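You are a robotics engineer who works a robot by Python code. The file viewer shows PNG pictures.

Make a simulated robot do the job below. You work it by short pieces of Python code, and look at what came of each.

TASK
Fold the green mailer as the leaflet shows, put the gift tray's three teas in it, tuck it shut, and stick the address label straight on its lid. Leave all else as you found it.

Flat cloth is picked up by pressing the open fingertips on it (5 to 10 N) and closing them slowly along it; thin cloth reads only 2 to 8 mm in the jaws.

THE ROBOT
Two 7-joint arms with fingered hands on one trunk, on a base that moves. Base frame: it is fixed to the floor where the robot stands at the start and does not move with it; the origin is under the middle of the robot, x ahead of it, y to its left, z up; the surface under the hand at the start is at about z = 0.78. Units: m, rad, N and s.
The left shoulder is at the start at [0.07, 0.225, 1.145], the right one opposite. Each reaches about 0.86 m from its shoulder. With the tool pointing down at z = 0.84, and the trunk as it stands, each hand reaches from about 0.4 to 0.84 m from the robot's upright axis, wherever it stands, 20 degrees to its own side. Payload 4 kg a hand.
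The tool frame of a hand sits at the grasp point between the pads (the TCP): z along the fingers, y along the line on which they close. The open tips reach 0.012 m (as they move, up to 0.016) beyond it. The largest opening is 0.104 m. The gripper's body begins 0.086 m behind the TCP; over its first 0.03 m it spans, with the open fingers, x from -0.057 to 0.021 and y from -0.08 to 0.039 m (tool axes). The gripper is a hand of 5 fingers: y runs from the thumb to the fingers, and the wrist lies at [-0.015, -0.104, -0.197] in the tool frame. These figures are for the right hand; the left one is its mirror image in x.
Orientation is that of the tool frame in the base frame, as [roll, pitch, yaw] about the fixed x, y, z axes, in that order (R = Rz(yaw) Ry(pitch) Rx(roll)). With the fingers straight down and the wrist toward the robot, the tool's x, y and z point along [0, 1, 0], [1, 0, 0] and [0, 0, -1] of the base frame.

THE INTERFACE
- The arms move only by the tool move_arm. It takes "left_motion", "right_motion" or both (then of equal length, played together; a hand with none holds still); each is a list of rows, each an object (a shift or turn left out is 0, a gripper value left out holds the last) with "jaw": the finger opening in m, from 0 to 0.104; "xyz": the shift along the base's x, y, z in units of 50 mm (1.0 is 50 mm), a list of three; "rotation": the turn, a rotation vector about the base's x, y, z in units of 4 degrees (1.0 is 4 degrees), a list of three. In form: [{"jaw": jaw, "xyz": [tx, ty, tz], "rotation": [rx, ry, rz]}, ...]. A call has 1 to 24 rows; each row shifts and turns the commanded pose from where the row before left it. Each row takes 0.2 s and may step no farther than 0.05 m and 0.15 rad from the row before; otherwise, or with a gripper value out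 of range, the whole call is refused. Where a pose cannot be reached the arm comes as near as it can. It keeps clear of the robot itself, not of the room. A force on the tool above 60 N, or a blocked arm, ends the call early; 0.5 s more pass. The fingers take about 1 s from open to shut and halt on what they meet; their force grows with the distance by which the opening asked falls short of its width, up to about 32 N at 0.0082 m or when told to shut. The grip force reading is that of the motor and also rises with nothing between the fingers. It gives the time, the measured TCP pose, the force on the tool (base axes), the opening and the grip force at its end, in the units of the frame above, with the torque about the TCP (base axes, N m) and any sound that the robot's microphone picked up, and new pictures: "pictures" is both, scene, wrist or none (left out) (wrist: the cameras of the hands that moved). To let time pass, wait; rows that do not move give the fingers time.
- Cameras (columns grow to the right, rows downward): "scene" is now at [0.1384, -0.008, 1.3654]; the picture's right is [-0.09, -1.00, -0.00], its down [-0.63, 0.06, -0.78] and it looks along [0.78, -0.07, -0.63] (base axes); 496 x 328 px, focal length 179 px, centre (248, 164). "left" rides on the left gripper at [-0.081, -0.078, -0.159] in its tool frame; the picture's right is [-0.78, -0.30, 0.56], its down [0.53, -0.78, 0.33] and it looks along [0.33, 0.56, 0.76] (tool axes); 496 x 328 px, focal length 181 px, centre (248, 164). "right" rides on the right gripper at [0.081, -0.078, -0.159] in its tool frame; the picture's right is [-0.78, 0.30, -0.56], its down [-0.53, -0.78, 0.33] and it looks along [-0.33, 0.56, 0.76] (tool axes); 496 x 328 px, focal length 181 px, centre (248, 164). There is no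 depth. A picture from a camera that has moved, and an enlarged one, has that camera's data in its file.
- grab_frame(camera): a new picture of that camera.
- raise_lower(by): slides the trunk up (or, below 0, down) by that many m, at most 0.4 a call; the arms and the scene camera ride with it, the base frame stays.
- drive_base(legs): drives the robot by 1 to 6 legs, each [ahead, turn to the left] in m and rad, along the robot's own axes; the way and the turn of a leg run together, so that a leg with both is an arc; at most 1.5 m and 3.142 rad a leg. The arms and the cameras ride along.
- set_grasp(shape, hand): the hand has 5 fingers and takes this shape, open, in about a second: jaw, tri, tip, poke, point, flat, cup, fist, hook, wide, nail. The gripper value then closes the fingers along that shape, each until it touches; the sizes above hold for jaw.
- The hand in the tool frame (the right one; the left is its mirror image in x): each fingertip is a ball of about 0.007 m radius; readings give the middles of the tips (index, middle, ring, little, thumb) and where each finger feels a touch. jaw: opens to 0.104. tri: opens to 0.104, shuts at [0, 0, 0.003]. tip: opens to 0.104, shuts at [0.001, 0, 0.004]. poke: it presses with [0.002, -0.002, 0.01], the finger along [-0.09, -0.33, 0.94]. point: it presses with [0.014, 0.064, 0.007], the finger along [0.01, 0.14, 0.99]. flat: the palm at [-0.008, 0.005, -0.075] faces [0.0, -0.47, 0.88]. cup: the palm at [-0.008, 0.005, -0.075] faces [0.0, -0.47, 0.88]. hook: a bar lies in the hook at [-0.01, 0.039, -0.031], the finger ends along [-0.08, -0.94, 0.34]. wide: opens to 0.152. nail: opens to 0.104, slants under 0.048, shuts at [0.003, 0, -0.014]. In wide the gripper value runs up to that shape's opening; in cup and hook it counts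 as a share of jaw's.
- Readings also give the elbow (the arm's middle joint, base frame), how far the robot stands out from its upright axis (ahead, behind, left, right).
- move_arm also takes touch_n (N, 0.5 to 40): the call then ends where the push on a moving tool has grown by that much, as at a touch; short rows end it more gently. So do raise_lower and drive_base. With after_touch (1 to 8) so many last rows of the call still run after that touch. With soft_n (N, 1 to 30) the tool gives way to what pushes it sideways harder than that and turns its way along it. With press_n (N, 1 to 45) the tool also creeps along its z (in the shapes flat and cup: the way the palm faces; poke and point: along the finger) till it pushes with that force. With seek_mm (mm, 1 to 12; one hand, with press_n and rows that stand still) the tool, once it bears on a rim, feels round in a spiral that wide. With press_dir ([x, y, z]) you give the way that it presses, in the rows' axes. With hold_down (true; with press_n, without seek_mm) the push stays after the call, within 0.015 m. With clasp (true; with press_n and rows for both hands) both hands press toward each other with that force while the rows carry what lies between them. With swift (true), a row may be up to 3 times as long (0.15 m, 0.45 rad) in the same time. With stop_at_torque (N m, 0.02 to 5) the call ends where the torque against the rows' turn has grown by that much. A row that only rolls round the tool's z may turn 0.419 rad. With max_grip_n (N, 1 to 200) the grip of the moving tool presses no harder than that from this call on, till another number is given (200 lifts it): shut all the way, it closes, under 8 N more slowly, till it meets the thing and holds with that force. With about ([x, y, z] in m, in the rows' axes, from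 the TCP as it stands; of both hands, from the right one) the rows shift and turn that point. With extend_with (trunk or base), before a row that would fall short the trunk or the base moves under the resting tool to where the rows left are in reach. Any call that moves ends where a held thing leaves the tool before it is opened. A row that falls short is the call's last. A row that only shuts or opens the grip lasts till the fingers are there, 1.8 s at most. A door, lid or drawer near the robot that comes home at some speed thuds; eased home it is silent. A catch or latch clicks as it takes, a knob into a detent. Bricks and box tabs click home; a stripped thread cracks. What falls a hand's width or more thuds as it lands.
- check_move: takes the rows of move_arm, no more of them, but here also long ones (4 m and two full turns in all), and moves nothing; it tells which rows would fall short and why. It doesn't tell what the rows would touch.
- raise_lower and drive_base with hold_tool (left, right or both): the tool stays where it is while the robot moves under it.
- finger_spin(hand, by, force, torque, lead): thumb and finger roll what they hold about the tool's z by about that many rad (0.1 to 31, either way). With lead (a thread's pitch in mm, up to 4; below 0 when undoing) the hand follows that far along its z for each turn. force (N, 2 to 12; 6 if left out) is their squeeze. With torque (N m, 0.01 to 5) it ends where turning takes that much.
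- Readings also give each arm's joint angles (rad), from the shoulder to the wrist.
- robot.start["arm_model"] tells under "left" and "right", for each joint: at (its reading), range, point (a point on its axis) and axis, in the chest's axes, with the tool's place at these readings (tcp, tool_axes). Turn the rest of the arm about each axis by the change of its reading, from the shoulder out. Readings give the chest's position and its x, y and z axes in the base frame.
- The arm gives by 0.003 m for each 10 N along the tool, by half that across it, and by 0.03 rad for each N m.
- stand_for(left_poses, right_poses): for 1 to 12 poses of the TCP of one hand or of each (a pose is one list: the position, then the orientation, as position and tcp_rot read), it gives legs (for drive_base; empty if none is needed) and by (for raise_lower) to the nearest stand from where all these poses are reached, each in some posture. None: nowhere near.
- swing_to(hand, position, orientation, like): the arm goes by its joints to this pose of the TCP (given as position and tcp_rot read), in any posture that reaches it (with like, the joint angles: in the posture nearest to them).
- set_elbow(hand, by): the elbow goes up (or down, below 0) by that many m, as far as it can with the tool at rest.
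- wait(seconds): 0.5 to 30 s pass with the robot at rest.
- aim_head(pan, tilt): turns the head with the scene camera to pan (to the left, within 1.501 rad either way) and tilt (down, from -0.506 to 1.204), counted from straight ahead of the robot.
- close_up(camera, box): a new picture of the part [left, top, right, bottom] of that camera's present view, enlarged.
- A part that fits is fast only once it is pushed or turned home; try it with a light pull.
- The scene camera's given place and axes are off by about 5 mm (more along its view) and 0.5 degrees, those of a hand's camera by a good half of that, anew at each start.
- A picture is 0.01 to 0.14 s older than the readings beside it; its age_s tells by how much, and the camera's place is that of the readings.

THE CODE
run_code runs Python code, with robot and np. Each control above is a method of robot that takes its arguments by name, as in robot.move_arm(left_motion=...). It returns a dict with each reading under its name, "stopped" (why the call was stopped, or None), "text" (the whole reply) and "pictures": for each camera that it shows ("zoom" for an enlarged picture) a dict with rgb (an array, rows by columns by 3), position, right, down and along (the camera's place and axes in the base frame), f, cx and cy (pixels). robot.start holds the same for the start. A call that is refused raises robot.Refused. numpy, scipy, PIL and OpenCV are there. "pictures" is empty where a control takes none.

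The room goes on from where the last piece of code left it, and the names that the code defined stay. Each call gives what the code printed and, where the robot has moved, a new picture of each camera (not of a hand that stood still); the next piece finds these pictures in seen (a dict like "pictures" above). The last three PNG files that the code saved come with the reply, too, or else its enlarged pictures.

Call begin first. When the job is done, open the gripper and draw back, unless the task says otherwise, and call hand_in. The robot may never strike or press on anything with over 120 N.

Request:
begin()

```text
The code runs in /workdir/runs/start0.
time_s: 0.0
left_position: [0.529, -0.049, 1.0661]
left_tcp_rot: [-3.141, 0.001, 1.57]
left_contact_force: [0.5, -0.1, -0.3]
left_moment: [-0.02, -0.02, -0.04]
left_finger_gap: 0.1036
left_grasp_force: 0.1
left_shape: jaw
left_fingertips: [[-0.0062, 0.0582, 0.0027], [0.0112, 0.0585, 0.0045], [0.0282, 0.0599, 0.0], [0.0428, 0.0571, -0.0193], [-0.0006, -0.0589, 0.002]]
left_joint angles: [1.742, 0.195, -1.398, 1.691, -2.026, 1.689, -1.714]
left_elbow: [0.3919, 0.2697, 1.2049]
right_position: [0.414, -0.4343, 0.9661]
right_tcp_rot: [3.141, 0.0, 1.57]
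right_contact_force: [0.4, 0.1, -0.7]
right_moment: [-0.01, -0.01, 0.01]
right_finger_gap: 0.1035
right_grasp_force: 0.1
right_shape: jaw
right_fingertips: [[0.0058, 0.0581, 0.0031], [-0.0115, 0.0596, 0.004], [-0.0276, 0.0586, -0.0005], [-0.0426, 0.0565, -0.0191], [0.0002, -0.0591, 0.002]]
right_joint angles: [-0.108, 2.532, -0.588, 2.194, 1.058, 0.037, 1.265]
right_elbow: [0.1146, -0.4215, 1.4034]
trunk travel left (down, up): [-0.64, 0.3]
robot x, y, heading: [-0.0009, 0.0013, -0.001]
stands out: [0.605, 0.27, 0.328, 0.504]
chest position: [0.0003, -0.0005, 1.1454]
chest axes: [[1.0, 0.0, -0.0002], [0.0, 1.0, 0.0002], [0.0002, -0.0002, 1.0]]
head pan, tilt: [-0.089, 0.679]
at 0 s; pictures: scene, right, left
```

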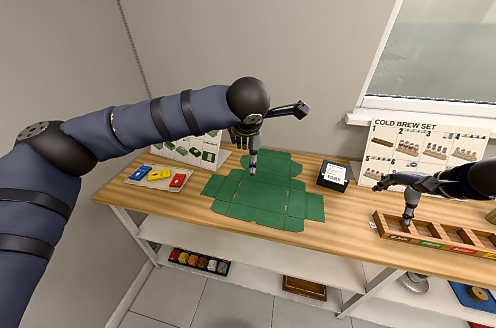

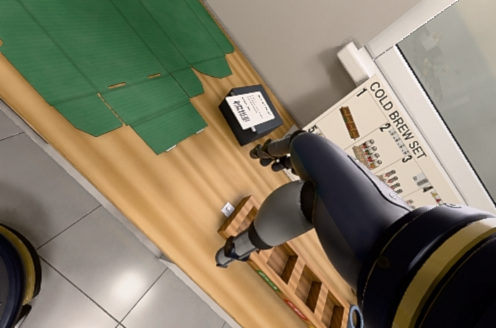

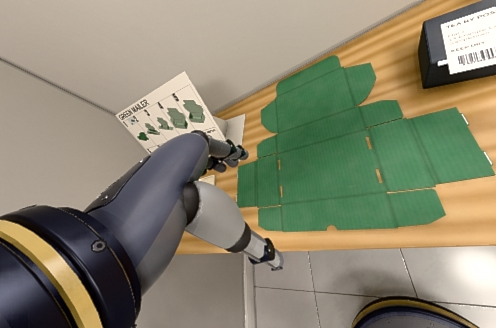

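```python
print(robot.start.keys())
print(robot.start["arm_model"])
r=robot.close_up(camera="left", box=[105,60,235,160])
r=robot.close_up(camera="scene", box=[110,120,240,200])
r=robot.close_up(camera="scene", box=[190,135,360,245])
```

```text
dict_keys(['stopped', 'text', 'time_s', 'left_position', 'left_tcp_rot', 'left_contact_force', 'left_moment', 'left_finger_gap', 'left_grasp_force', 'left_shape', 'left_fingertips', 'left_joint angles', 'left_elbow', 'right_position', 'right_tcp_rot', 'right_contact_force', 'right_moment', 'right_finger_gap', 'right_grasp_force', 'right_shape', 'right_fingertips', 'right_joint angles', 'right_elbow', 'trunk travel left (down, up)', 'robot x, y, heading', 'stands out', 'chest position', 'chest axes', 'head pan, tilt', 'pictures', 'arm_model'])
{'left': {'at': [1.74219, 0.19565, -1.39818, 1.6914, -2.02633, 1.69018, -1.71391], 'range': [[-1.15192, 2.96706], [-0.40143, 2.56563], [-2.56563, 2.56563], [0.03491, 2.51327], [-2.86234, 2.86234], [-2.00713, 2.00713], [-3.00197, 3.00197]], 'point': [[0.0698, 0.1552, 0.0001], [0.0698, 0.2252, 0.0], [0.1655, 0.2444, 0.0166], [0.392, 0.27, 0.0594], [0.4157, 0.174, 0.0811], [0.4245, -0.0331, 0.1191], [0.4576, -0.0331, 0.0752]], 'axis': [[0.0, -1.0, 0.0002], [-0.1708, 0.0001, 0.9853], [-0.9665, -0.1944, -0.1675], [0.2011, -0.1687, -0.9649], [-0.0418, 0.9827, -0.1805], [0.7904, 0.1431, 0.5957], [-0.6019, -0.0002, 0.7986]], 'slides': [False, False, False, False, False, False, False], 'tcp': [0.529, -0.0481, -0.0781], 'tool_axes': [[-0.0005, 1.0, -0.0002], [1.0, 0.0005, 0.0001], [0.0001, -0.0002, -1.0]]}, 'right': {'at': [-0.10873, 2.53195, -0.58748, 2.19353, 1.05715, 0.037, 1.26554], 'range': [[-1.15192, 2.96706], [-0.40143, 2.56563], [-2.56563, 2.56563], [0.03491, 2.51327], [-2.86234, 2.86234], [-2.00713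, 2.00713], [-3.00197, 3.00197]], 'point': [[0.0698, -0.1548, 0.0001], [0.0698, -0.2248, 0.0001], [0.0786, -0.2815, 0.0808], [0.115, -0.4228, 0.261], [0.1844, -0.4409, 0.1897], [0.3093, -0.4483, 0.02], [0.3424, -0.4483, -0.0239]], 'axis': [[0.0, -1.0, 0.0002], [-0.9941, 0.0, 0.1083], [0.0888, -0.5724, 0.8151], [0.6025, 0.6825, 0.4137], [0.5925, -0.0352, -0.8048], [0.7618, -0.3005, 0.5739], [0.6018, 0.0001, -0.7987]], 'slides': [False, False, False, False, False, False, False], 'tcp': [0.4138, -0.4333, -0.1772], 'tool_axes': [[0.0, 1.0, 0.0001], [1.0, 0.0, -0.0001], [-0.0001, 0.0001, -1.0]]}}
at 0 s; pictures: 002_zoom.png, 003_zoom.png, 004_zoom.png
```

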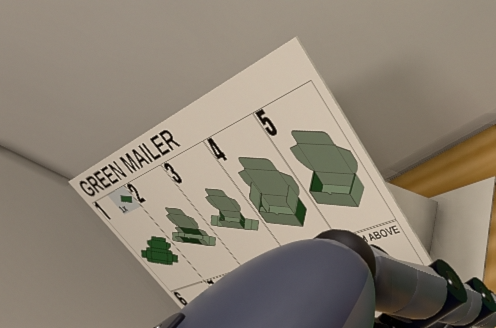

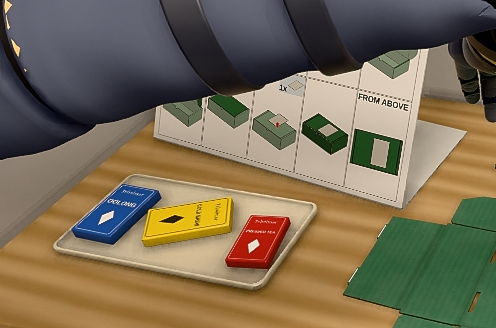

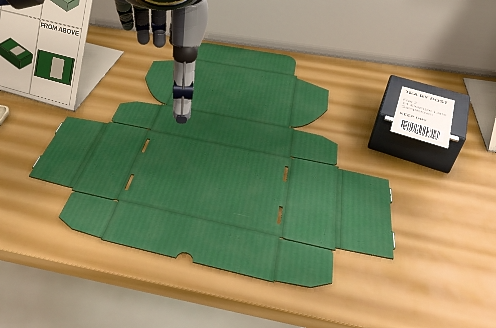

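```python
import numpy as np, cv2, math
from PIL import Image
from scipy.spatial.transform import Rotation as Rot
np.set_printoptions(precision=4, suppress=True, linewidth=150)
S={'last':robot.start}
def upd(r):
    for k,v in r.items():
        if k!='pictures': S[k]=v
    S['last']=r
    return r
upd(robot.start)
def pos(h): return np.array(S[h+'_position'])
def rot(h): return Rot.from_euler('xyz',S[h+'_tcp_rot'])
def ray(p,u,v):
    d=np.array(p['along'])+np.array(p['right'])*(u-p['cx'])/p['f']+np.array(p['down'])*(v-p['cy'])/p['f']
    return np.array(p['position']),d/np.linalg.norm(d)
def onz(p,u,v,z=0.78):
    o,d=ray(p,u,v); return o+d*(z-o[2])/d[2]
def proj(p,X):
    d=np.array(X)-np.array(p['position']); a=d@np.array(p['along'])
    return np.array([p['cx']+p['f']*(d@np.array(p['right']))/a, p['cy']+p['f']*(d@np.array(p['down']))/a])
def tri(*obs):
    A=np.zeros((3,3));b=np.zeros(3)
    for p,u,v in obs:
        o,d=ray(p,u,v);M=np.eye(3)-np.outer(d,d);A+=M;b+=M@o
    X=np.linalg.solve(A,b)
    return X,[np.round(np.linalg.norm(np.cross(X-ray(p,u,v)[0],ray(p,u,v)[1])),4) for p,u,v in obs]
p=robot.start['pictures']['scene']
print({k:v for k,v in p.items() if k!='rgb'})
for n,(u,v) in dict(leafR=(215,171),leafL=(150,152),tray=(160,178),fl=(211,208),fr=(303,231),bl=(262,150),br=(291,153),lab=(333,183),edgeL=(93,199),edgeR=(495,288)).items(): print(n,onz(p,u,v))
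print(robot.start['text'])
```

```text
{'position': array([ 0.1384, -0.008 ,  1.3654]), 'right': array([-0.0881, -0.9961, -0.0001]), 'down': array([-0.6256,  0.0554, -0.7782]), 'along': array([ 0.7752, -0.0685, -0.628 ]), 'f': 178.7, 'cx': 248.0, 'cy': 164.0, 'age_s': 0.097}
leafR [0.8203 0.0966 0.78  ]
leafL [1.0185 0.474  0.78  ]
tray [0.7923 0.3543 0.78  ]
fl [0.5951 0.1001 0.78  ]
fr [ 0.4652 -0.2335  0.78  ]
bl [ 0.9822 -0.1638  0.78  ]
br [ 0.9381 -0.3224  0.78  ]
lab [ 0.6876 -0.4498  0.78  ]
edgeL [0.6854 0.5969 0.78  ]
edgeR [ 0.2483 -0.713   0.78  ]
time_s: 0.0
left_position: [0.529, -0.049, 1.0661]
left_tcp_rot: [-3.141, 0.001, 1.57]
left_contact_force: [0.5, -0.1, -0.3]
left_moment: [-0.02, -0.02, -0.04]
left_finger_gap: 0.1036
left_grasp_force: 0.1
left_shape: jaw
left_fingertips: [[-0.0062, 0.0582, 0.0027], [0.0112, 0.0585, 0.0045], [0.0282, 0.0599, 0.0], [0.0428, 0.0571, -0.0193], [-0.0006, -0.0589, 0.002]]
left_joint angles: [1.742, 0.195, -1.398, 1.691, -2.026, 1.689, -1.714]
left_elbow: [0.3919, 0.2697, 1.2049]
right_position: [0.414, -0.4343, 0.9661]
right_tcp_rot: [3.141, 0.0, 1.57]
right_contact_force: [0.4, 0.1, -0.7]
right_moment: [-0.01, -0.01, 0.01]
right_finger_gap: 0.1035
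right_grasp_force: 0.1
right_shape: jaw
right_fingertips: [[0.0058, 0.0581, 0.0031], [-0.0115, 0.0596, 0.004], [-0.0276, 0.0586, -0.0005], [-0.0426, 0.0565, -0.0191], [0.0002, -0.0591, 0.002]]
right_joint angles: [-0.108, 2.532, -0.588, 2.194, 1.058, 0.037, 1.265]
right_elbow: [0.1146, -0.4215, 1.4034]
trunk travel left (down, up): [-0.64, 0.3]
robot x, y, heading: [-0.0009, 0.0013, -0.001]
stands out: [0.605, 0.27, 0.328, 0.504]
chest position: [0.0003, -0.0005, 1.1454]
chest axes: [[1.0, 0.0, -0.0002], [0.0, 1.0, 0.0002], [0.0002, -0.0002, 1.0]]
head pan, tilt: [-0.089, 0.679]
at 0 s; pictures: none, as the robot has not moved
```

```python
CMD={}
def mkrows(h,P=None,R=None,jaw=None,step=0.04,rstep=0.12,n=None,frm=None):
    p0,R0=frm if frm is not None else (pos(h),rot(h))
    P=p0 if P is None else np.array(P,float); R=R0 if R is None else R
    d=P-p0; rv=(R*R0.inv()).as_rotvec()
    if n is None: n=max(1,int(np.ceil(np.linalg.norm(d)/step)),int(np.ceil(np.linalg.norm(rv)/rstep)))
    rows=[]
    for i in range(n):
        row={'xyz':list(map(float,d/n/0.05)),'rotation':list(map(float,np.degrees(rv/n)/4))}
        if jaw is not None: row['jaw']=float(jaw)
        rows.append(row)
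    return rows
def brief(h=None):
    for k in ([h] if h else ['left','right']):
        print(k,'p',np.round(pos(k),4),'rpy',np.round(np.degrees(S[k+'_tcp_rot']),1),'F',S[k+'_contact_force'],'gap',S[k+'_finger_gap'],'g',S[k+'_grasp_force'],'elb',S[k+'_elbow'])
    print('t',S['time_s'],'stopped:',S['stopped'])
def move(h,P=None,R=None,jaw=None,step=0.04,rstep=0.12,n=None,quiet=False,**kw):
    rows=mkrows(h,P,R,jaw,step,rstep,n)
    for i in range(0,len(rows),24):
        r=upd(robot.move_arm(**{h+'_motion':rows[i:i+24]},**kw))
        if r['stopped']: break
    if not quiet: brief(h)
    return r
def check(h,P=None,R=None,n=8):
    r=robot.check_move(**{h+'_motion':mkrows(h,P,R,n=n)})
    print(r['text']); return r
check('left',[0.42,0.45,1.0])
print(robot.stand_for.__doc__)
```

```text
every row is in reach
left fingertips at the last pose, as now bent (base frame): [[0.478, 0.445, 0.997], [0.479, 0.462, 0.996], [0.48, 0.479, 1.0], [0.477, 0.494, 1.019], [0.361, 0.451, 0.998]]
None
at 0 s; pictures: scene
```

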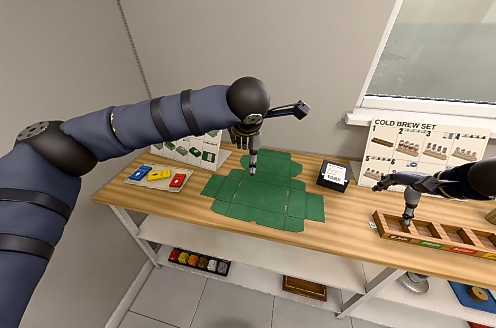

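```python
move('left',[0.42,0.45,1.03])
r=upd(robot.aim_head(pan=0.2,tilt=0.55))
pL=r['pictures']['scene']
print(proj(pL,[0.86,0.25,0.88]))
```

```text
left p [0.4164 0.4523 1.0303] rpy [-180.     0.1   90. ] F [-0.8, -0.7, -0.2] gap 0.1036 g 0.0 elb [0.0224, 0.5523, 1.1531]
t 3.2 stopped: None
[231.09   169.8849]
at 4 s; pictures: scene, left
```

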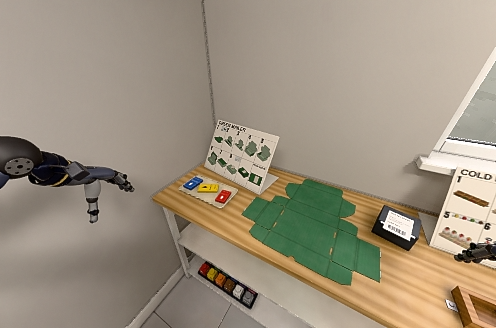

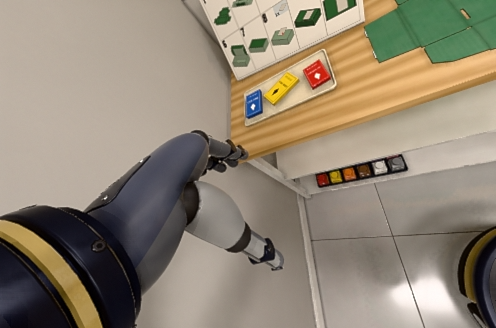

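```python
r=robot.close_up(camera="scene", box=[198,115,288,195])
r=robot.close_up(camera="left", box=[195,0,375,90])
```

```text
at 4 s; pictures: 010_zoom.png, 011_zoom.png
```

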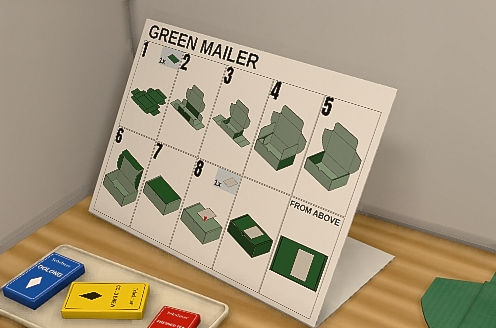

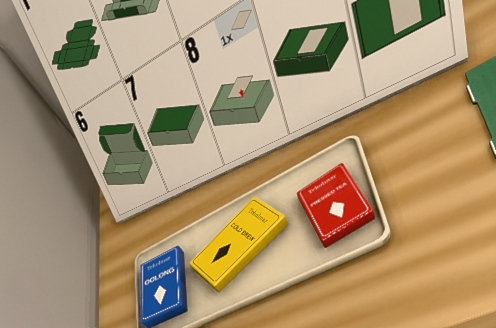

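```python
print(seen.keys())
ps=pL; 
pl=None
r=robot.grab_frame(camera='left'); pl=r['pictures']['left']
def z2(box,u,v,W=496,H=328,p=None): pass
zs=robot.close_up(camera="scene", box=[198,115,288,195])['pictures']['zoom']
zl=robot.close_up(camera="left", box=[195,0,375,90])['pictures']['zoom']
print({k:v for k,v in zs.items() if k!='rgb'})
print('BL',tri((zs,89,210),(zl,118,222)))
print('BR',tri((zs,314,326),(zl,468,58)))
print('TL',ray(zs,146,18),'TR',ray(zs,397,90))
CAM={'left':dict(p=np.array([-0.081,-0.078,-0.159])),'right':dict(p=np.array([0.081,-0.078,-0.159]))}
for h,p in (('left',pl),('right',robot.start['pictures']['right'])):
    R=rot(h); M=np.array([p['right'],p['down'],p['along']]).T
    CAM[h]['R']=R.inv()*Rot.from_matrix(M); CAM[h]['p']=R.inv().apply(p['position']-pos(h))
    print(h,CAM[h]['p'],CAM[h]['R'].as_matrix().T)
```

```text
dict_keys(['scene', 'right', 'left'])
{'position': array([0.1411, 0.0184, 1.3769]), 'right': array([ 0.1974, -0.9803,  0.    ]), 'down': array([-0.514 , -0.1035, -0.8515]), 'along': array([ 0.8348,  0.1681, -0.5243]), 'f': 732.7, 'cx': 268.5, 'cy': 200.9, 'age_s': 0.094}
BL (array([0.9899, 0.4617, 0.7908]), [np.float64(0.0034), np.float64(0.0034)])
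BR (array([0.7972, 0.0961, 0.7935]), [np.float64(0.0035), np.float64(0.0035)])
TL (array([0.1411, 0.0184, 1.3769]), array([ 0.8907,  0.3427, -0.2986])) TR (array([0.1411, 0.0184, 1.3769]), array([ 0.9228,  0.0115, -0.3852]))
left [-0.0832 -0.0758 -0.1598] [[-0.7756 -0.2955  0.5578]
 [ 0.5347 -0.7771  0.3319]
 [ 0.3354  0.5556  0.7608]]
right [ 0.0792 -0.0773 -0.1601] [[-0.7763  0.2965 -0.5562]
 [-0.5346 -0.7772  0.3318]
 [-0.3339  0.555   0.7619]]
at 4 s; pictures: 013_zoom.png, 014_zoom.png
```

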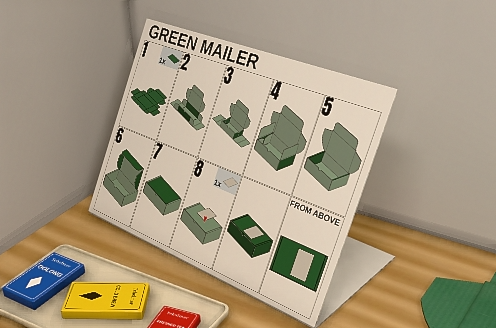

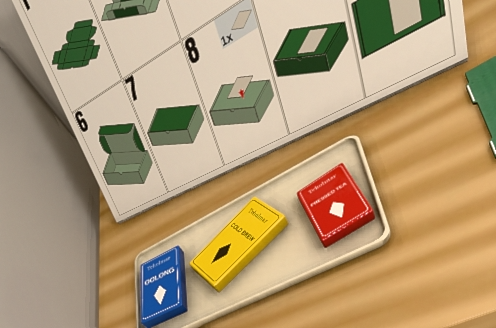

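```python
def lookpose(h,C,T,R0=None):
    R0=rot(h) if R0 is None else R0
    a=R0.apply(CAM[h]['R'].apply([0,0,1])); b=np.array(T)-np.array(C); b=b/np.linalg.norm(b)
    ax=np.cross(a,b); ang=np.arccos(np.clip(a@b,-1,1))
    R=Rot.from_rotvec(ax/np.linalg.norm(ax)*ang)*R0
    return np.array(C)-R.apply(CAM[h]['p']),R
R0=Rot.from_euler('xyz',[180,0,90-28],degrees=True)
P,R=lookpose('left',[0.62,0.33,1.12],[0.92,0.22,0.93],R0)
print(P,R.as_matrix().T)
check('left',P,R)
```

```text
[0.7692 0.3021 0.9969] [[ 0.6641  0.7466 -0.0398]
 [ 0.703  -0.6054  0.3733]
 [ 0.2546 -0.2759 -0.9269]]
left hand would fall short: row 4, 5, 6, 7, 8 (row 4: joint 7 at its end (1 is at the shoulder); short by 0.037 m and 0.087 rad; another posture of the arm reaches the last pose; with extend_with the robot looks for a place from which the rows are in reach)
left fingertips at the last pose, as now bent (base frame): [[0.81, 0.26, 1.016], [0.823, 0.272, 1.014], [0.834, 0.285, 1.018], [0.837, 0.303, 1.034], [0.732, 0.336, 0.973]]
at 4 s; pictures: scene
```

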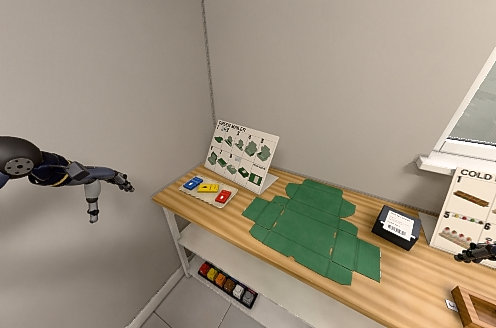

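```python
from scipy.optimize import least_squares
AM=robot.start['arm_model']
def fk(h,q,chest=None,pts=False):
    m=AM[h]; Rt=np.eye(3); t=np.zeros(3); PP=[]
    for i in range(7):
        a=np.array(m['axis'][i]); a=a/np.linalg.norm(a); p=np.array(m['point'][i])
        PP.append(Rt@p+t)
        Ri=Rot.from_rotvec(a*(q[i]-m['at'][i])).as_matrix()
        t=Rt@(p-Ri@p)+t; Rt=Rt@Ri
    P=Rt@np.array(m['tcp'])+t; R=Rt@np.array(m['tool_axes']).T
    cp,cR=chest if chest is not None else (np.array(S['chest position']),np.array(S['chest axes']).T)
    P=cp+cR@P; R=cR@R
    if pts: return P,Rot.from_matrix(R),[cp+cR@x for x in PP]
    return P,Rot.from_matrix(R)
def qnow(h): return np.array(S[h+'_joint angles'])
for h in ('left','right'):
    P_,R_,PP=fk(h,qnow(h),pts=True); print(h,qnow(h),P_-pos(h),(R_*rot(h).inv()).as_rotvec()); print(np.array(PP))
RNG=np.array(AM['left']['range'])
def ik(h,P,R,q0,chest=None,wm=0.01,wq=0.0):
    lo,hi=RNG[:,0],RNG[:,1]; mid=(lo+hi)/2; half=(hi-lo)/2
    def f(q):
        p,r=fk(h,q,chest); return np.r_[(p-P)*10,(r*R.inv()).as_rotvec()*2,wm*((q-mid)/half)**3,wq*(q-q0)]
    s=least_squares(f,np.clip(q0,lo+1e-3,hi-1e-3),bounds=(lo,hi),max_nfev=60)
    p,r=fk(h,s.x,chest)
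    return s.x,np.linalg.norm(p-P),np.linalg.norm((r*R.inv()).as_rotvec())
def iks(h,P,R,n=12,chest=None,seed=0,show=True,wm=0.02):
    rs=np.random.RandomState(seed); out=[]
    for i in range(n):
        q0=qnow(h) if i==0 else rs.uniform(RNG[:,0],RNG[:,1])
        q,ep,er=ik(h,np.array(P),R,q0,chest,wm=wm)
        if ep<0.003 and er<0.02 and not any(np.abs(q-o[0]).max()<0.3 for o in out):
            mg=np.minimum(q-RNG[:,0],RNG[:,1]-q).min()
            out.append((q,mg,fk(h,q,chest,True)[2][3]))
    if show:
        for o in out: print(np.round(o[0],2),'margin %.2f'%o[1],'elbow',np.round(o[2],3))
    return out
import time;t0=time.time()
o=iks('left',P,R); print(time.time()-t0)
```

```text
left [ 1.534  1.772 -1.257  2.107 -1.646  1.201 -2.77 ] [-0.0001 -0.0011  0.0004] [0.0013 0.0015 0.0024]
[[0.07   0.1549 1.1455]
 [0.07   0.2249 1.1454]
 [0.0503 0.3219 1.1461]
 [0.023  0.5521 1.1533]
 [0.1197 0.5374 1.1793]
 [0.312  0.4663 1.2282]
 [0.345  0.4664 1.1842]]
right [-0.11   2.532 -0.586  2.192  1.059  0.038  1.264] [ 0.001  -0.0005  0.0013] [ 0.0002 -0.0002  0.0017]
[[ 0.07   -0.1551  1.1455]
 [ 0.07   -0.2251  1.1455]
 [ 0.0789 -0.2818  1.2262]
 [ 0.1156 -0.4231  1.4064]
 [ 0.185  -0.4412  1.3351]
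 [ 0.31   -0.4487  1.1655]
 [ 0.3432 -0.4486  1.1216]]
[ 1.5   0.64 -1.36  0.63 -0.91  0.94  2.15] margin 0.60 elbow [0.346 0.406 1.129]
[1.7  0.06 2.02 0.63 2.17 1.33 1.58] margin 0.47 elbow [0.397 0.264 1.179]
[ 1.28  0.51 -0.52  0.63  1.48 -1.17 -0.91] margin 0.60 elbow [0.356 0.377 1.078]
[ 1.28  0.2   0.49  0.63  0.52 -1.44 -1.09] margin 0.57 elbow [0.383 0.301 1.069]
1.96455717086792
at 4 s; pictures: none, as the robot has not moved
```

```python
for n,(u,v) in dict(w1=(134,328),w2=(184,275)).items(): print(n,onz(ps,u,v,0))
for n,(u,v) in dict(cornerL=(152,198),edge2=(396,327),backL=(203,165),back2=(420,214)).items(): print(n,onz(ps,u,v,0.78))
r=upd(robot.aim_head(pan=-0.2,tilt=0.75))
ps2=r['pictures']['scene']
z=robot.close_up(camera="scene", box=[160,115,340,235])['pictures']['zoom']
```

```text
w1 [0.3912 0.7549 0.    ]
w2 [0.7226 0.6131 0.    ]
cornerL [0.6899 0.6055 0.78  ]
edge2 [ 0.384  -0.3203  0.78  ]
backL [1.0236 0.4859 0.78  ]
back2 [ 0.8307 -0.6113  0.78  ]
at 6 s; pictures: scene, 018_zoom.png
```

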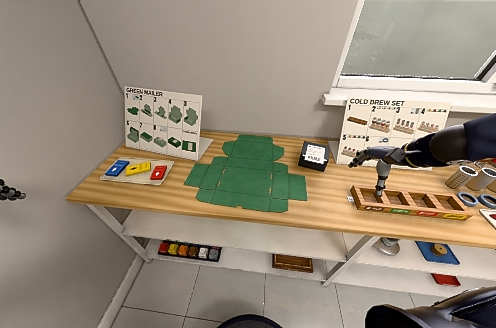

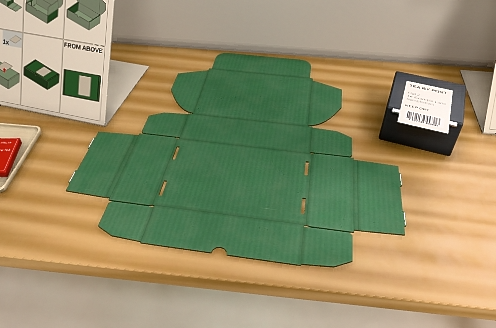

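```python
th=np.arctan2(-0.306,0.926); print(np.degrees(th))
def tf(X,th=th): return np.array([X[0]*np.cos(th)+X[1]*np.sin(th),-X[0]*np.sin(th)+X[1]*np.cos(th),X[2]])
pts=dict(baseFL=(153,206),baseFR=(305,224),baseBL=(179,138),baseBR=(310,151),frontL=(141,243),frontR=(302,265),earFR=(352,263),earFL=(99,227),
 sideLf=(67,191),sideLb=(99,132),sideRf=(404,236),sideRb=(399,166),backtopL=(189,114),backtopR=(311,125),lidL=(209,69),lidR=(311,79),tuckL=(217,54),tuckR=(309,61),lab=(425,105),dustR=(342,100),dustL=(171,88),tedge1=(0,261),tedge2=(495,318),tback1=(115,41),tback2=(460,64))
for n,(u,v) in pts.items():
    X=onz(z,u,v,0.783); print(n,X[:2],tf(X)[:2])
```

```text
-18.28632197208165
baseFL [0.6127 0.0219] [0.5749 0.2131]
baseFR [ 0.5356 -0.1911] [ 0.5686 -0.0134]
baseBL [ 0.7527 -0.0319] [0.7247 0.2059]
baseBR [ 0.6775 -0.2429] [ 0.7195 -0.018 ]
frontL [0.5501 0.0428] [0.5089 0.2133]
frontR [ 0.4715 -0.1675] [ 0.5003 -0.0111]
earFR [ 0.461  -0.2345] [ 0.5113 -0.078 ]
earFL [0.5897 0.1006] [0.5283 0.2806]
sideLf [0.6686 0.1496] [0.5879 0.3518]
sideLb [0.7957 0.1028] [0.7232 0.3473]
sideRf [ 0.4877 -0.3223] [ 0.5642 -0.153 ]
sideRb [ 0.6158 -0.3737] [ 0.702  -0.1616]
backtopL [ 0.8123 -0.0564] [0.789  0.2013]
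backtopR [ 0.7396 -0.264 ] [ 0.7851 -0.0186]
lidL [ 0.9433 -0.1129] [0.9311 0.1888]
lidR [ 0.8698 -0.3048] [ 0.9215 -0.0165]
tuckL [ 0.9934 -0.1375] [0.9864 0.1811]
tuckR [ 0.9301 -0.3194] [ 0.9834 -0.0114]
lab [ 0.7506 -0.4874] [ 0.8656 -0.2272]
dustR [ 0.7952 -0.342 ] [ 0.8624 -0.0752]
dustL [ 0.8958 -0.0317] [0.8606 0.251 ]
tedge1 [0.5591 0.2313] [0.4583 0.395 ]
tedge2 [ 0.3524 -0.3793] [ 0.4536 -0.2496]
tback1 [1.0875 0.0719] [1.0101 0.4095]
tback2 [ 0.8581 -0.6192] [ 1.0091 -0.3187]
at 6 s; pictures: none, as the robot has not moved
```

```python
D=lambda yaw=0: Rot.from_euler('xyz',[180,0,90+yaw],degrees=True)
print('L home'); iks('left',[0.45,0.25,1.0],D(-20),n=16)
print('R home'); iks('right',[0.45,-0.25,1.0],D(20),n=16)
r=upd(robot.aim_head(pan=-1.2,tilt=0.8)); Image.fromarray(r['pictures']['scene']['rgb']).save('a.png')
r=upd(robot.aim_head(pan=1.3,tilt=0.8)); Image.fromarray(r['pictures']['scene']['rgb']).save('b.png')
r=upd(robot.aim_head(pan=-0.5,tilt=0.7))
```

```text
L home
[ 1.57  1.33 -1.37  2.29 -1.83  1.19 -2.48] margin 0.22 elbow [0.167 0.541 1.149]
[ 1.23  1.3  -1.    2.29  1.29 -1.29  0.64] margin 0.22 elbow [0.173 0.538 1.121]
[ 2.62 -0.4   2.57  2.29 -1.4  -0.92 -2.02] margin 0.00 elbow [0.237 0.106 1.405]
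[-0.4   2.06  0.41  2.29 -1.71  0.73 -2.37] margin 0.22 elbow [0.15  0.513 1.286]
[ 0.94  1.21 -0.66  2.29  1.25 -1.41  0.6 ] margin 0.22 elbow [0.182 0.53  1.083]
[ 2.62 -0.4   2.57  2.29  1.74  0.92  1.12] margin 0.00 elbow [0.237 0.106 1.405]
[ 1.17  1.29 -0.93  2.29 -1.86  1.31 -2.51] margin 0.22 elbow [0.174 0.537 1.114]
R home
[-0.44  2.02  0.46  2.29  1.42 -0.77  0.77] margin 0.22 elbow [ 0.15  -0.518  1.275]
[ 1.55  1.33 -1.35  2.29 -1.83  1.2  -2.48] margin 0.22 elbow [ 0.167 -0.541  1.148]
[ 1.25  1.3  -1.02  2.29  1.29 -1.28  0.64] margin 0.22 elbow [ 0.173 -0.539  1.123]
[ 2.62 -0.4   2.57  2.29 -1.4  -0.92 -2.02] margin 0.00 elbow [ 0.238 -0.106  1.405]
[-0.4   2.06  0.41  2.29 -1.71  0.73 -2.36] margin 0.22 elbow [ 0.15  -0.513  1.286]
[ 0.97  1.23 -0.7   2.29  1.25 -1.39  0.61] margin 0.22 elbow [ 0.18  -0.532  1.089]
[ 2.62 -0.4   2.57  2.29  1.74  0.92  1.12] margin 0.00 elbow [ 0.237 -0.106  1.405]
[ 1.19  1.29 -0.95  2.29 -1.86  1.3  -2.51] margin 0.22 elbow [ 0.174 -0.538  1.116]
at 12 s; pictures: scene, a.png, b.png
```

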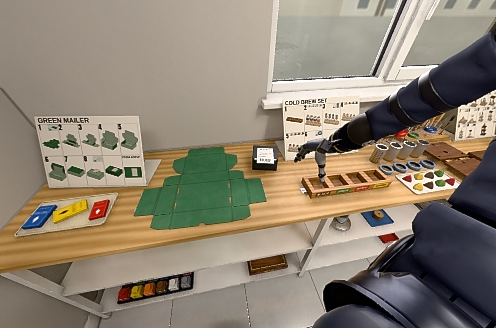

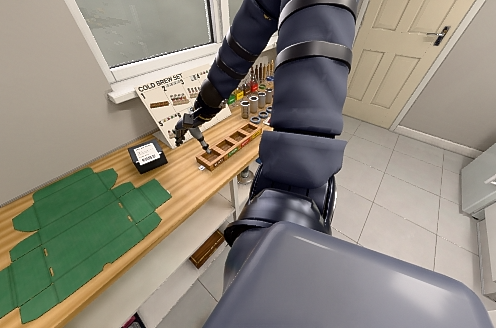

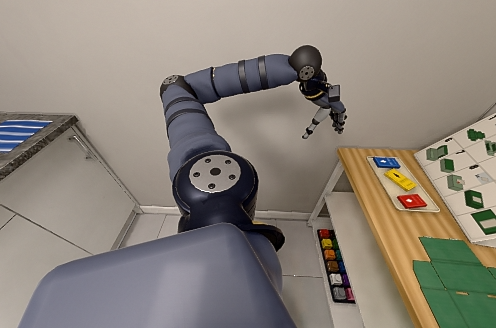

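```python
def eul(R): return list(map(float,R.as_euler('xyz')))
def swing(h,P,R,like=None):
    kw={} if like is None else {'like':list(map(float,like))}
    r=upd(robot.swing_to(hand=h,position=list(map(float,P)),orientation=eul(R),**kw)); brief(h); print(qnow(h)); return r
move('right',[0.44,-0.38,1.06])
move('left',[0.46,0.30,1.06],D(-20))
q,_,_=ik('left',np.array([0.47,0.28,1.06]),D(-20),np.array([1.4,1.3,-1.2,2.29,1.29,-1.29,0.64]),wq=0.01); print(q)
try: swing('left',[0.47,0.28,1.06],D(-20),q)
except robot.Refused as e: print('refused',e)
print(qnow('right'))
```

```text
right p [ 0.424  -0.4131  1.0096] rpy [179.9  -0.7  90.3] F [0.0, -0.3, 0.2] gap 0.1035 g 0.1 elb [0.0909, -0.4113, 1.4157]
t 14.6 stopped: None
left p [0.4625 0.3007 1.0606] rpy [179.9   0.1  70.2] F [0.7, -0.4, 0.6] gap 0.1036 g 0.1 elb [0.154, 0.5419, 1.152]
t 16.3 stopped: None
[ 1.5226  1.301  -1.1196  2.1376  1.4729 -1.3501  0.5018]
left p [0.4688 0.2797 1.0606] rpy [-180.     0.1   70.2] F [0.0, -0.3, 0.1] gap 0.1036 g 0.1 elb [0.176, 0.5373, 1.1471]
t 21.1 stopped: None
[ 1.545  1.304 -1.136  2.135  1.482 -1.351  0.503]
[-0.002  2.564 -0.496  2.19  -0.62   0.15   3.023]
at 21 s; pictures: scene, right, left
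```

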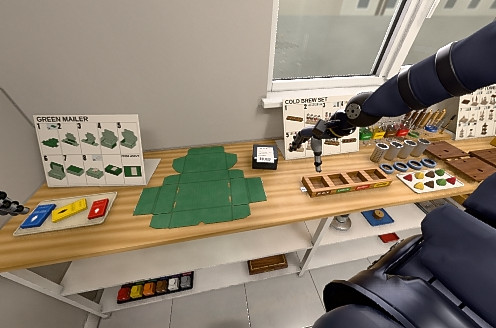

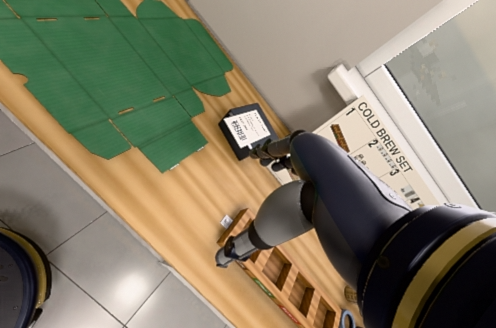

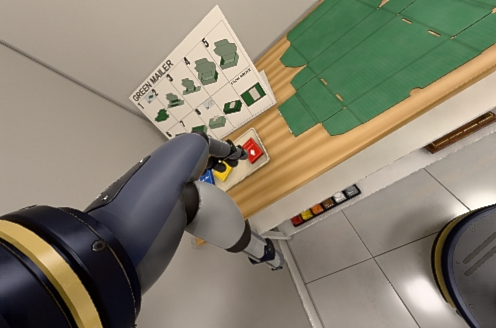

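```python
q,_,_=ik('right',np.array([0.47,-0.30,1.08]),D(0),np.array([1.4,1.3,-1.2,2.29,1.29,-1.29,0.64]),wq=0.01); print(q)
try: swing('right',[0.47,-0.30,1.08],D(0),q)
except robot.Refused as e: print('refused',e)
```

```text
[ 1.6216  1.2775 -1.1429  2.1605  1.3542 -1.5407  0.8502]
right p [ 0.4707 -0.2988  1.0795] rpy [-179.9    0.    89.9] F [-1.3, -0.2, 0.0] gap 0.1038 g 0.0 elb [0.1867, -0.5325, 1.1495]
t 26.0 stopped: None
[ 1.477  1.262 -1.     2.171  1.319 -1.569  0.846]
at 26 s; pictures: scene, right
```

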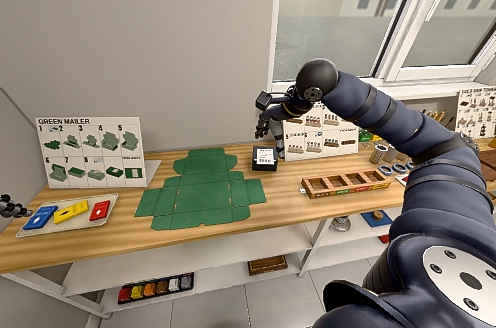

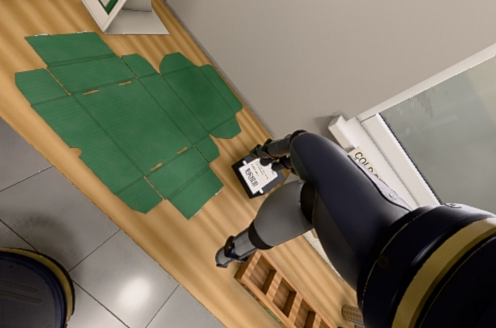

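```python
def chk(h,P=None,R=None,n=8):
    r=robot.check_move(**{h+'_motion':mkrows(h,P,R,n=n)}); t=r['text'].split('\n')[0]; print(t); return t.startswith('every')
P,R=lookpose('left',[0.62,0.33,1.13],[0.92,0.22,0.93],R0)
if chk('left',P,R): r=move('left',P,R,jaw=0.03,pictures='wrist')
```

```text
every row is in reach
left p [0.7668 0.3023 1.0008] rpy [159.2   2.8  48.7] F [-0.2, -0.2, -0.1] gap 0.0286 g 0.0 elb [0.3527, 0.3973, 1.1063]
t 28.2 stopped: None
at 28 s; pictures: scene, left
```

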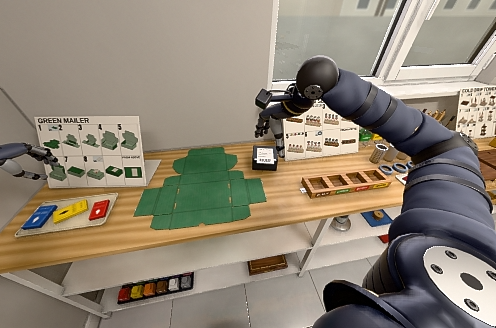

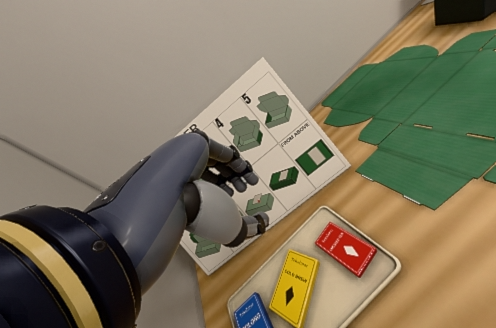

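```python
def rectify(p,O,U,V,W,H):
    # plane patch: O + U*s + V*t, s,t in 0..1
    src=np.float32([proj(p,O),proj(p,O+U),proj(p,O+U+V),proj(p,O+V)]); dst=np.float32([[0,0],[W,0],[W,H],[0,H]])
    return cv2.warpPerspective(np.ascontiguousarray(p['rgb']),cv2.getPerspectiveTransform(src,dst),(W,H),flags=cv2.INTER_CUBIC)
P,R=lookpose('left',[0.68,0.30,1.14],[0.90,0.40,0.80],R0); print(P,R.as_matrix().T)
if chk('left',P,R): r=move('left',P,R,pictures='wrist')
```

```text
[0.7574 0.3758 0.9773] [[ 0.3492  0.9328  0.0888]
 [ 0.9269 -0.3299 -0.179 ]
 [-0.1376  0.1448 -0.9798]]
left hand would fall short: row 8 (row 8: the arm is stretched; short by 0.009 m and 0.07 rad; no clear posture reaches the last pose from here; it does with the base 0.1 m ahead and 0.0 to the left; it does with the tool turned by [0.489, -0.175, -0.087] rad about the base axes; with extend_with the robot looks for a place from which the rows are in reach)
at 28 s; pictures: scene
```

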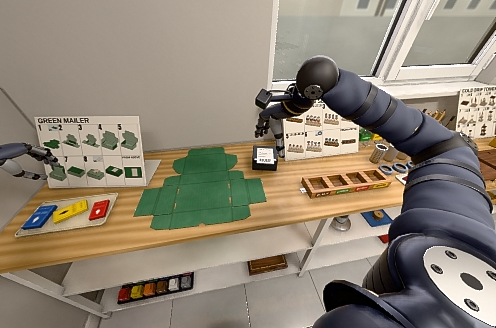

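```python
P,R=lookpose('left',[0.665,0.33,1.10],[0.88,0.42,0.80],R0); print(P,R.as_matrix().T)
if chk('left',P,R): r=move('left',P,R,pictures='wrist')
```

```text
[0.7503 0.4054 0.9411] [[ 0.3513  0.9302  0.1061]
 [ 0.9318 -0.3363 -0.1367]
 [-0.0915  0.1469 -0.9849]]
every row is in reach
left p [0.7515 0.4043 0.9451] rpy [-171.8   -5.8   69.1] F [0.3, -0.3, -0.7] gap 0.0293 g 0.1 elb [0.3779, 0.3393, 1.1491]
t 29.8 stopped: None
at 30 s; pictures: scene, left
```

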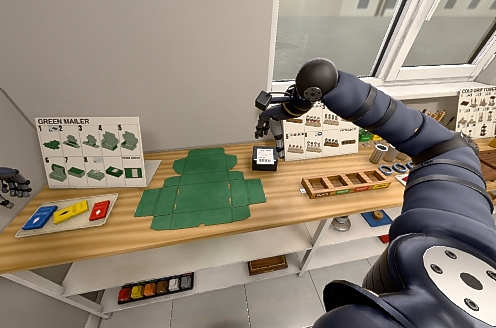

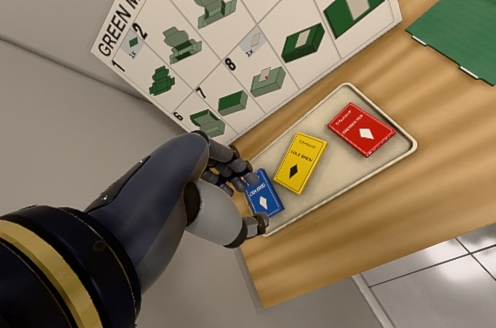

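```python
pTea1=seen['left']
BL=np.array([0.9899,0.4617,0.7908]);BR=np.array([0.7972,0.0961,0.7935])
TL,e=tri((zs,146,18),(pTea1,91,52)); print(TL,e)
U=BR-BL; V=BL-TL
def hires(cam,O,U,V,W,H,nx=1,ny=1):
    p0=robot.grab_frame(camera=cam)['pictures'][cam]; out=np.zeros((H*ny,W*nx,3),np.uint8)
    for i in range(nx):
        for j in range(ny):
            o=O+U*i/nx+V*j/ny;u=U/nx;v=V/ny
            c=np.array([proj(p0,x) for x in (o,o+u,o+u+v,o+v)])
            b=[max(0,c[:,0].min()-2),max(0,c[:,1].min()-2),min(496,c[:,0].max()+2),min(328,c[:,1].max()+2)]
            if b[2]-b[0]<8 or b[3]-b[1]<8: continue
            zz=robot.close_up(camera=cam,box=[int(b[0]),int(b[1]),int(np.ceil(b[2])),int(np.ceil(b[3]))])['pictures']['zoom']
            out[j*H:(j+1)*H,i*W:(i+1)*W]=rectify(zz,o,u,v,W,H)
    return out
im=hires('left',TL,U,V,300,500,5,2); Image.fromarray(im).save('leaf.png')
```

```text
[1.1292 0.3977 1.0447] [np.float64(0.0013), np.float64(0.0013)]
at 30 s; pictures: leaf.png
```

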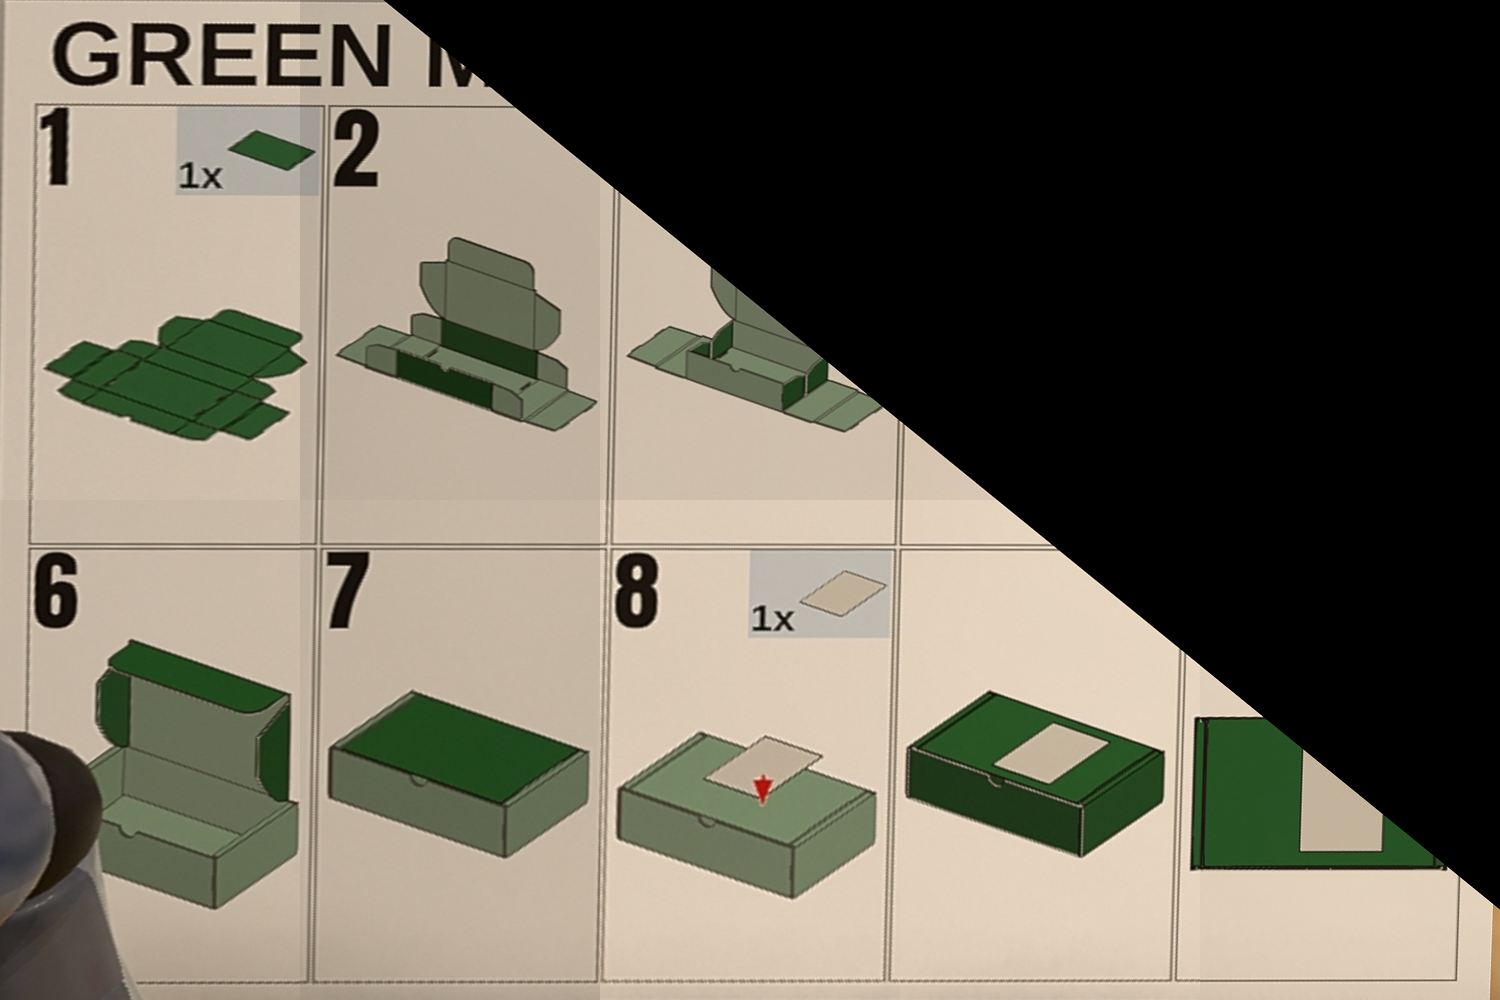

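```python
zTea1=robot.close_up(camera='left',box=[225,75,425,240])['pictures']['zoom']; Image.fromarray(zTea1['rgb']).save('tea1.png')
P,R=lookpose('left',[0.66,0.26,1.12],[0.94,0.27,0.93],R0); print(P)
if chk('left',P,R): r=move('left',P,R,pictures='wrist')
im=hires('left',TL+U*0.4,U*0.6,V,400,600,3,2); Image.fromarray(im).save('leaf2.png')
```

```text
[0.805  0.297  0.9943]
every row is in reach
left p [0.8064 0.3002 0.991 ] rpy [166.2  -7.7  62.5] F [-0.3, 0.2, -0.6] gap 0.0296 g 0.1 elb [0.3617, 0.3773, 1.1256]
t 31.1 stopped: None
at 31 s; pictures: scene, left, tea1.png, leaf2.png
```

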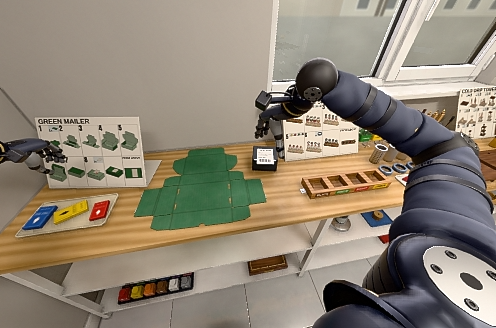

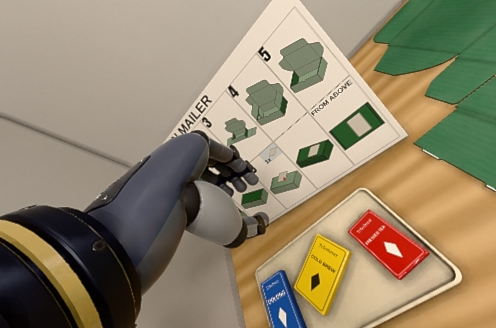

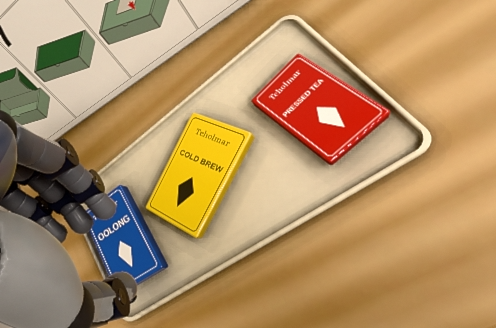

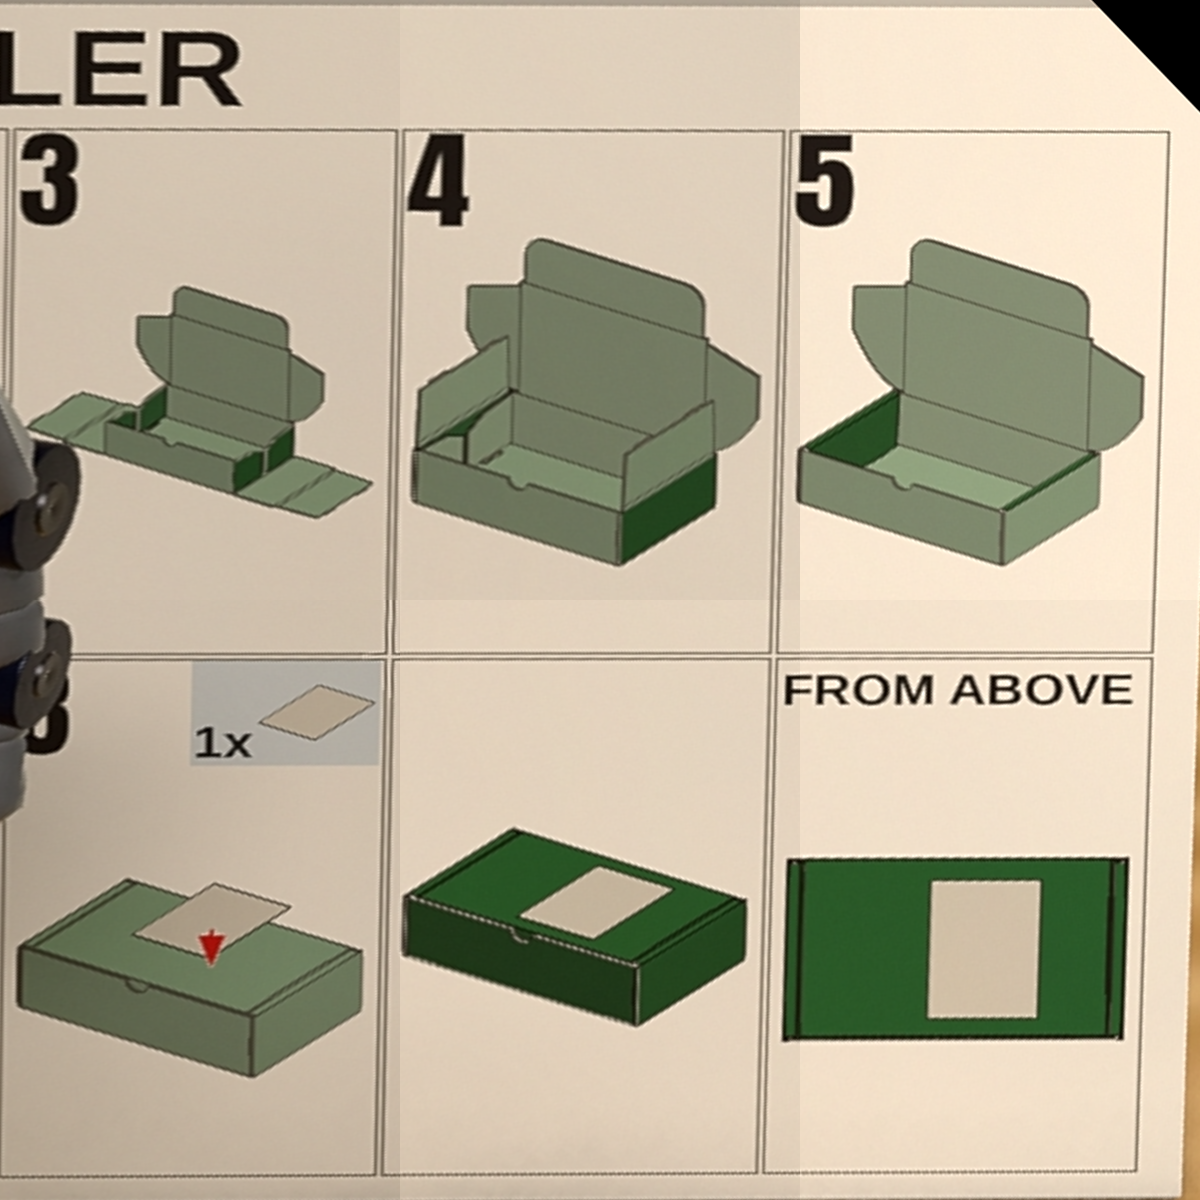

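```python
move('left',[0.5,0.25,1.08],D(-10))
r=upd(robot.drive_base(legs=[[0,np.radians(-33)],[-0.15,0],[0,np.radians(33)],[0.185,0],[0,np.radians(-19.5)]]))
print(S['robot x, y, heading'],S['stopped'],S['stands out'])
r=upd(robot.aim_head(pan=0,tilt=0.85))
brief()
```

```text
left p [0.4957 0.2476 1.0854] rpy [-179.8    0.3   79.9] F [-0.3, 0.1, 0.6] gap 0.0296 g 0.0 elb [0.226, 0.515, 1.1695]
t 33.5 stopped: None
[0.0574, 0.08, -0.366] None [0.559, 0.27, 0.59, 0.608]
left p [0.6129 0.1359 1.0851] rpy [-180.     0.3   59.1] F [-0.4, 0.2, 0.6] gap 0.0296 g 0.1 elb [0.4567, 0.4806, 1.1685]
right p [ 0.3952 -0.3684  1.0801] rpy [-179.9    0.1   69.2] F [0.0, -0.2, -0.8] gap 0.1038 g 0.0 elb [0.0451, -0.4857, 1.1527]
t 41.8 stopped: None
at 42 s; pictures: scene, right, left
```

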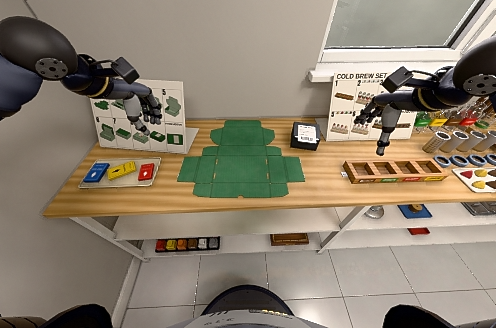

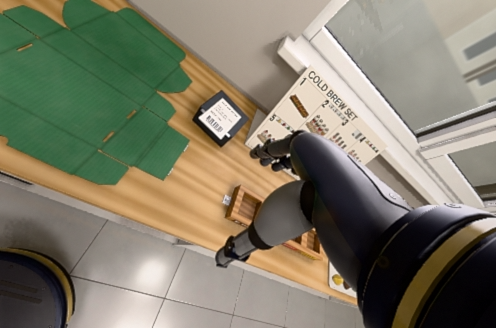

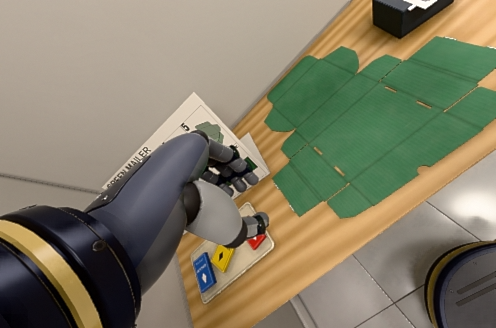

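```python
def zoom(cam,box): return robot.close_up(camera=cam,box=[int(round(b)) for b in box])['pictures']['zoom']
def frame(cam): return robot.grab_frame(camera=cam)['pictures'][cam]
def mosaic(cam,box,k=6,name=None):
    """stitched enlarged view of box (pixels of the plain view) at k times; returns picture dict"""
    p0=frame(cam); l,t,r_,b=box; W=int((r_-l)*k);H=int((b-t)*k)
    out=np.zeros((H,W,3),np.float32); wt=np.zeros((H,W,1),np.float32)
    tw,thh=int(496/k),int(328/k)
    nx=max(1,int(np.ceil((r_-l-2)/(tw-2)))); ny=max(1,int(np.ceil((b-t-2)/(thh-2))))
    P=dict(p0); P['f']=p0['f']*k; P['cx']=(p0['cx']-l)*k; P['cy']=(p0['cy']-t)*k
    for x0 in np.linspace(l,max(l,r_-tw),nx):
        for y0 in np.linspace(t,max(t,b-thh),ny):
            x0=min(max(0,int(round(x0))),496-tw);y0=min(max(0,int(round(y0))),328-thh)
            zz=zoom(cam,[x0,y0,x0+tw,y0+thh]); s=P['f']/zz['f']
            M=np.float32([[s,0,P['cx']-s*zz['cx']+0.5*s-0.5],[0,s,P['cy']-s*zz['cy']+0.5*s-0.5]])
            im=zz['rgb'].astype(np.float32); w=np.ones(im.shape[:2],np.float32); w[[0,-1],:]=0.01;w[:,[0,-1]]=0.01
            ww=cv2.warpAffine(w,M,(W,H),flags=cv2.INTER_NEAREST)[...,None]
            out+=cv2.warpAffine(im,M,(W,H),flags=cv2.INTER_CUBIC,borderMode=cv2.BORDER_REPLICATE)*ww; wt+=ww
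    P['rgb']=np.clip(out/np.maximum(wt,1e-6),0,255).astype(np.uint8)
    if name: Image.fromarray(P['rgb']).save(name)
    return P
mS=mosaic('scene',[170,112,330,206],6,'mS.png')
mL=mosaic('left',[256,20,496,228],5,'mL.png')
mR=mosaic('right',[0,0,260,196],5,'mR.png')
```

```text
at 42 s; pictures: mS.png, mL.png, mR.png
```

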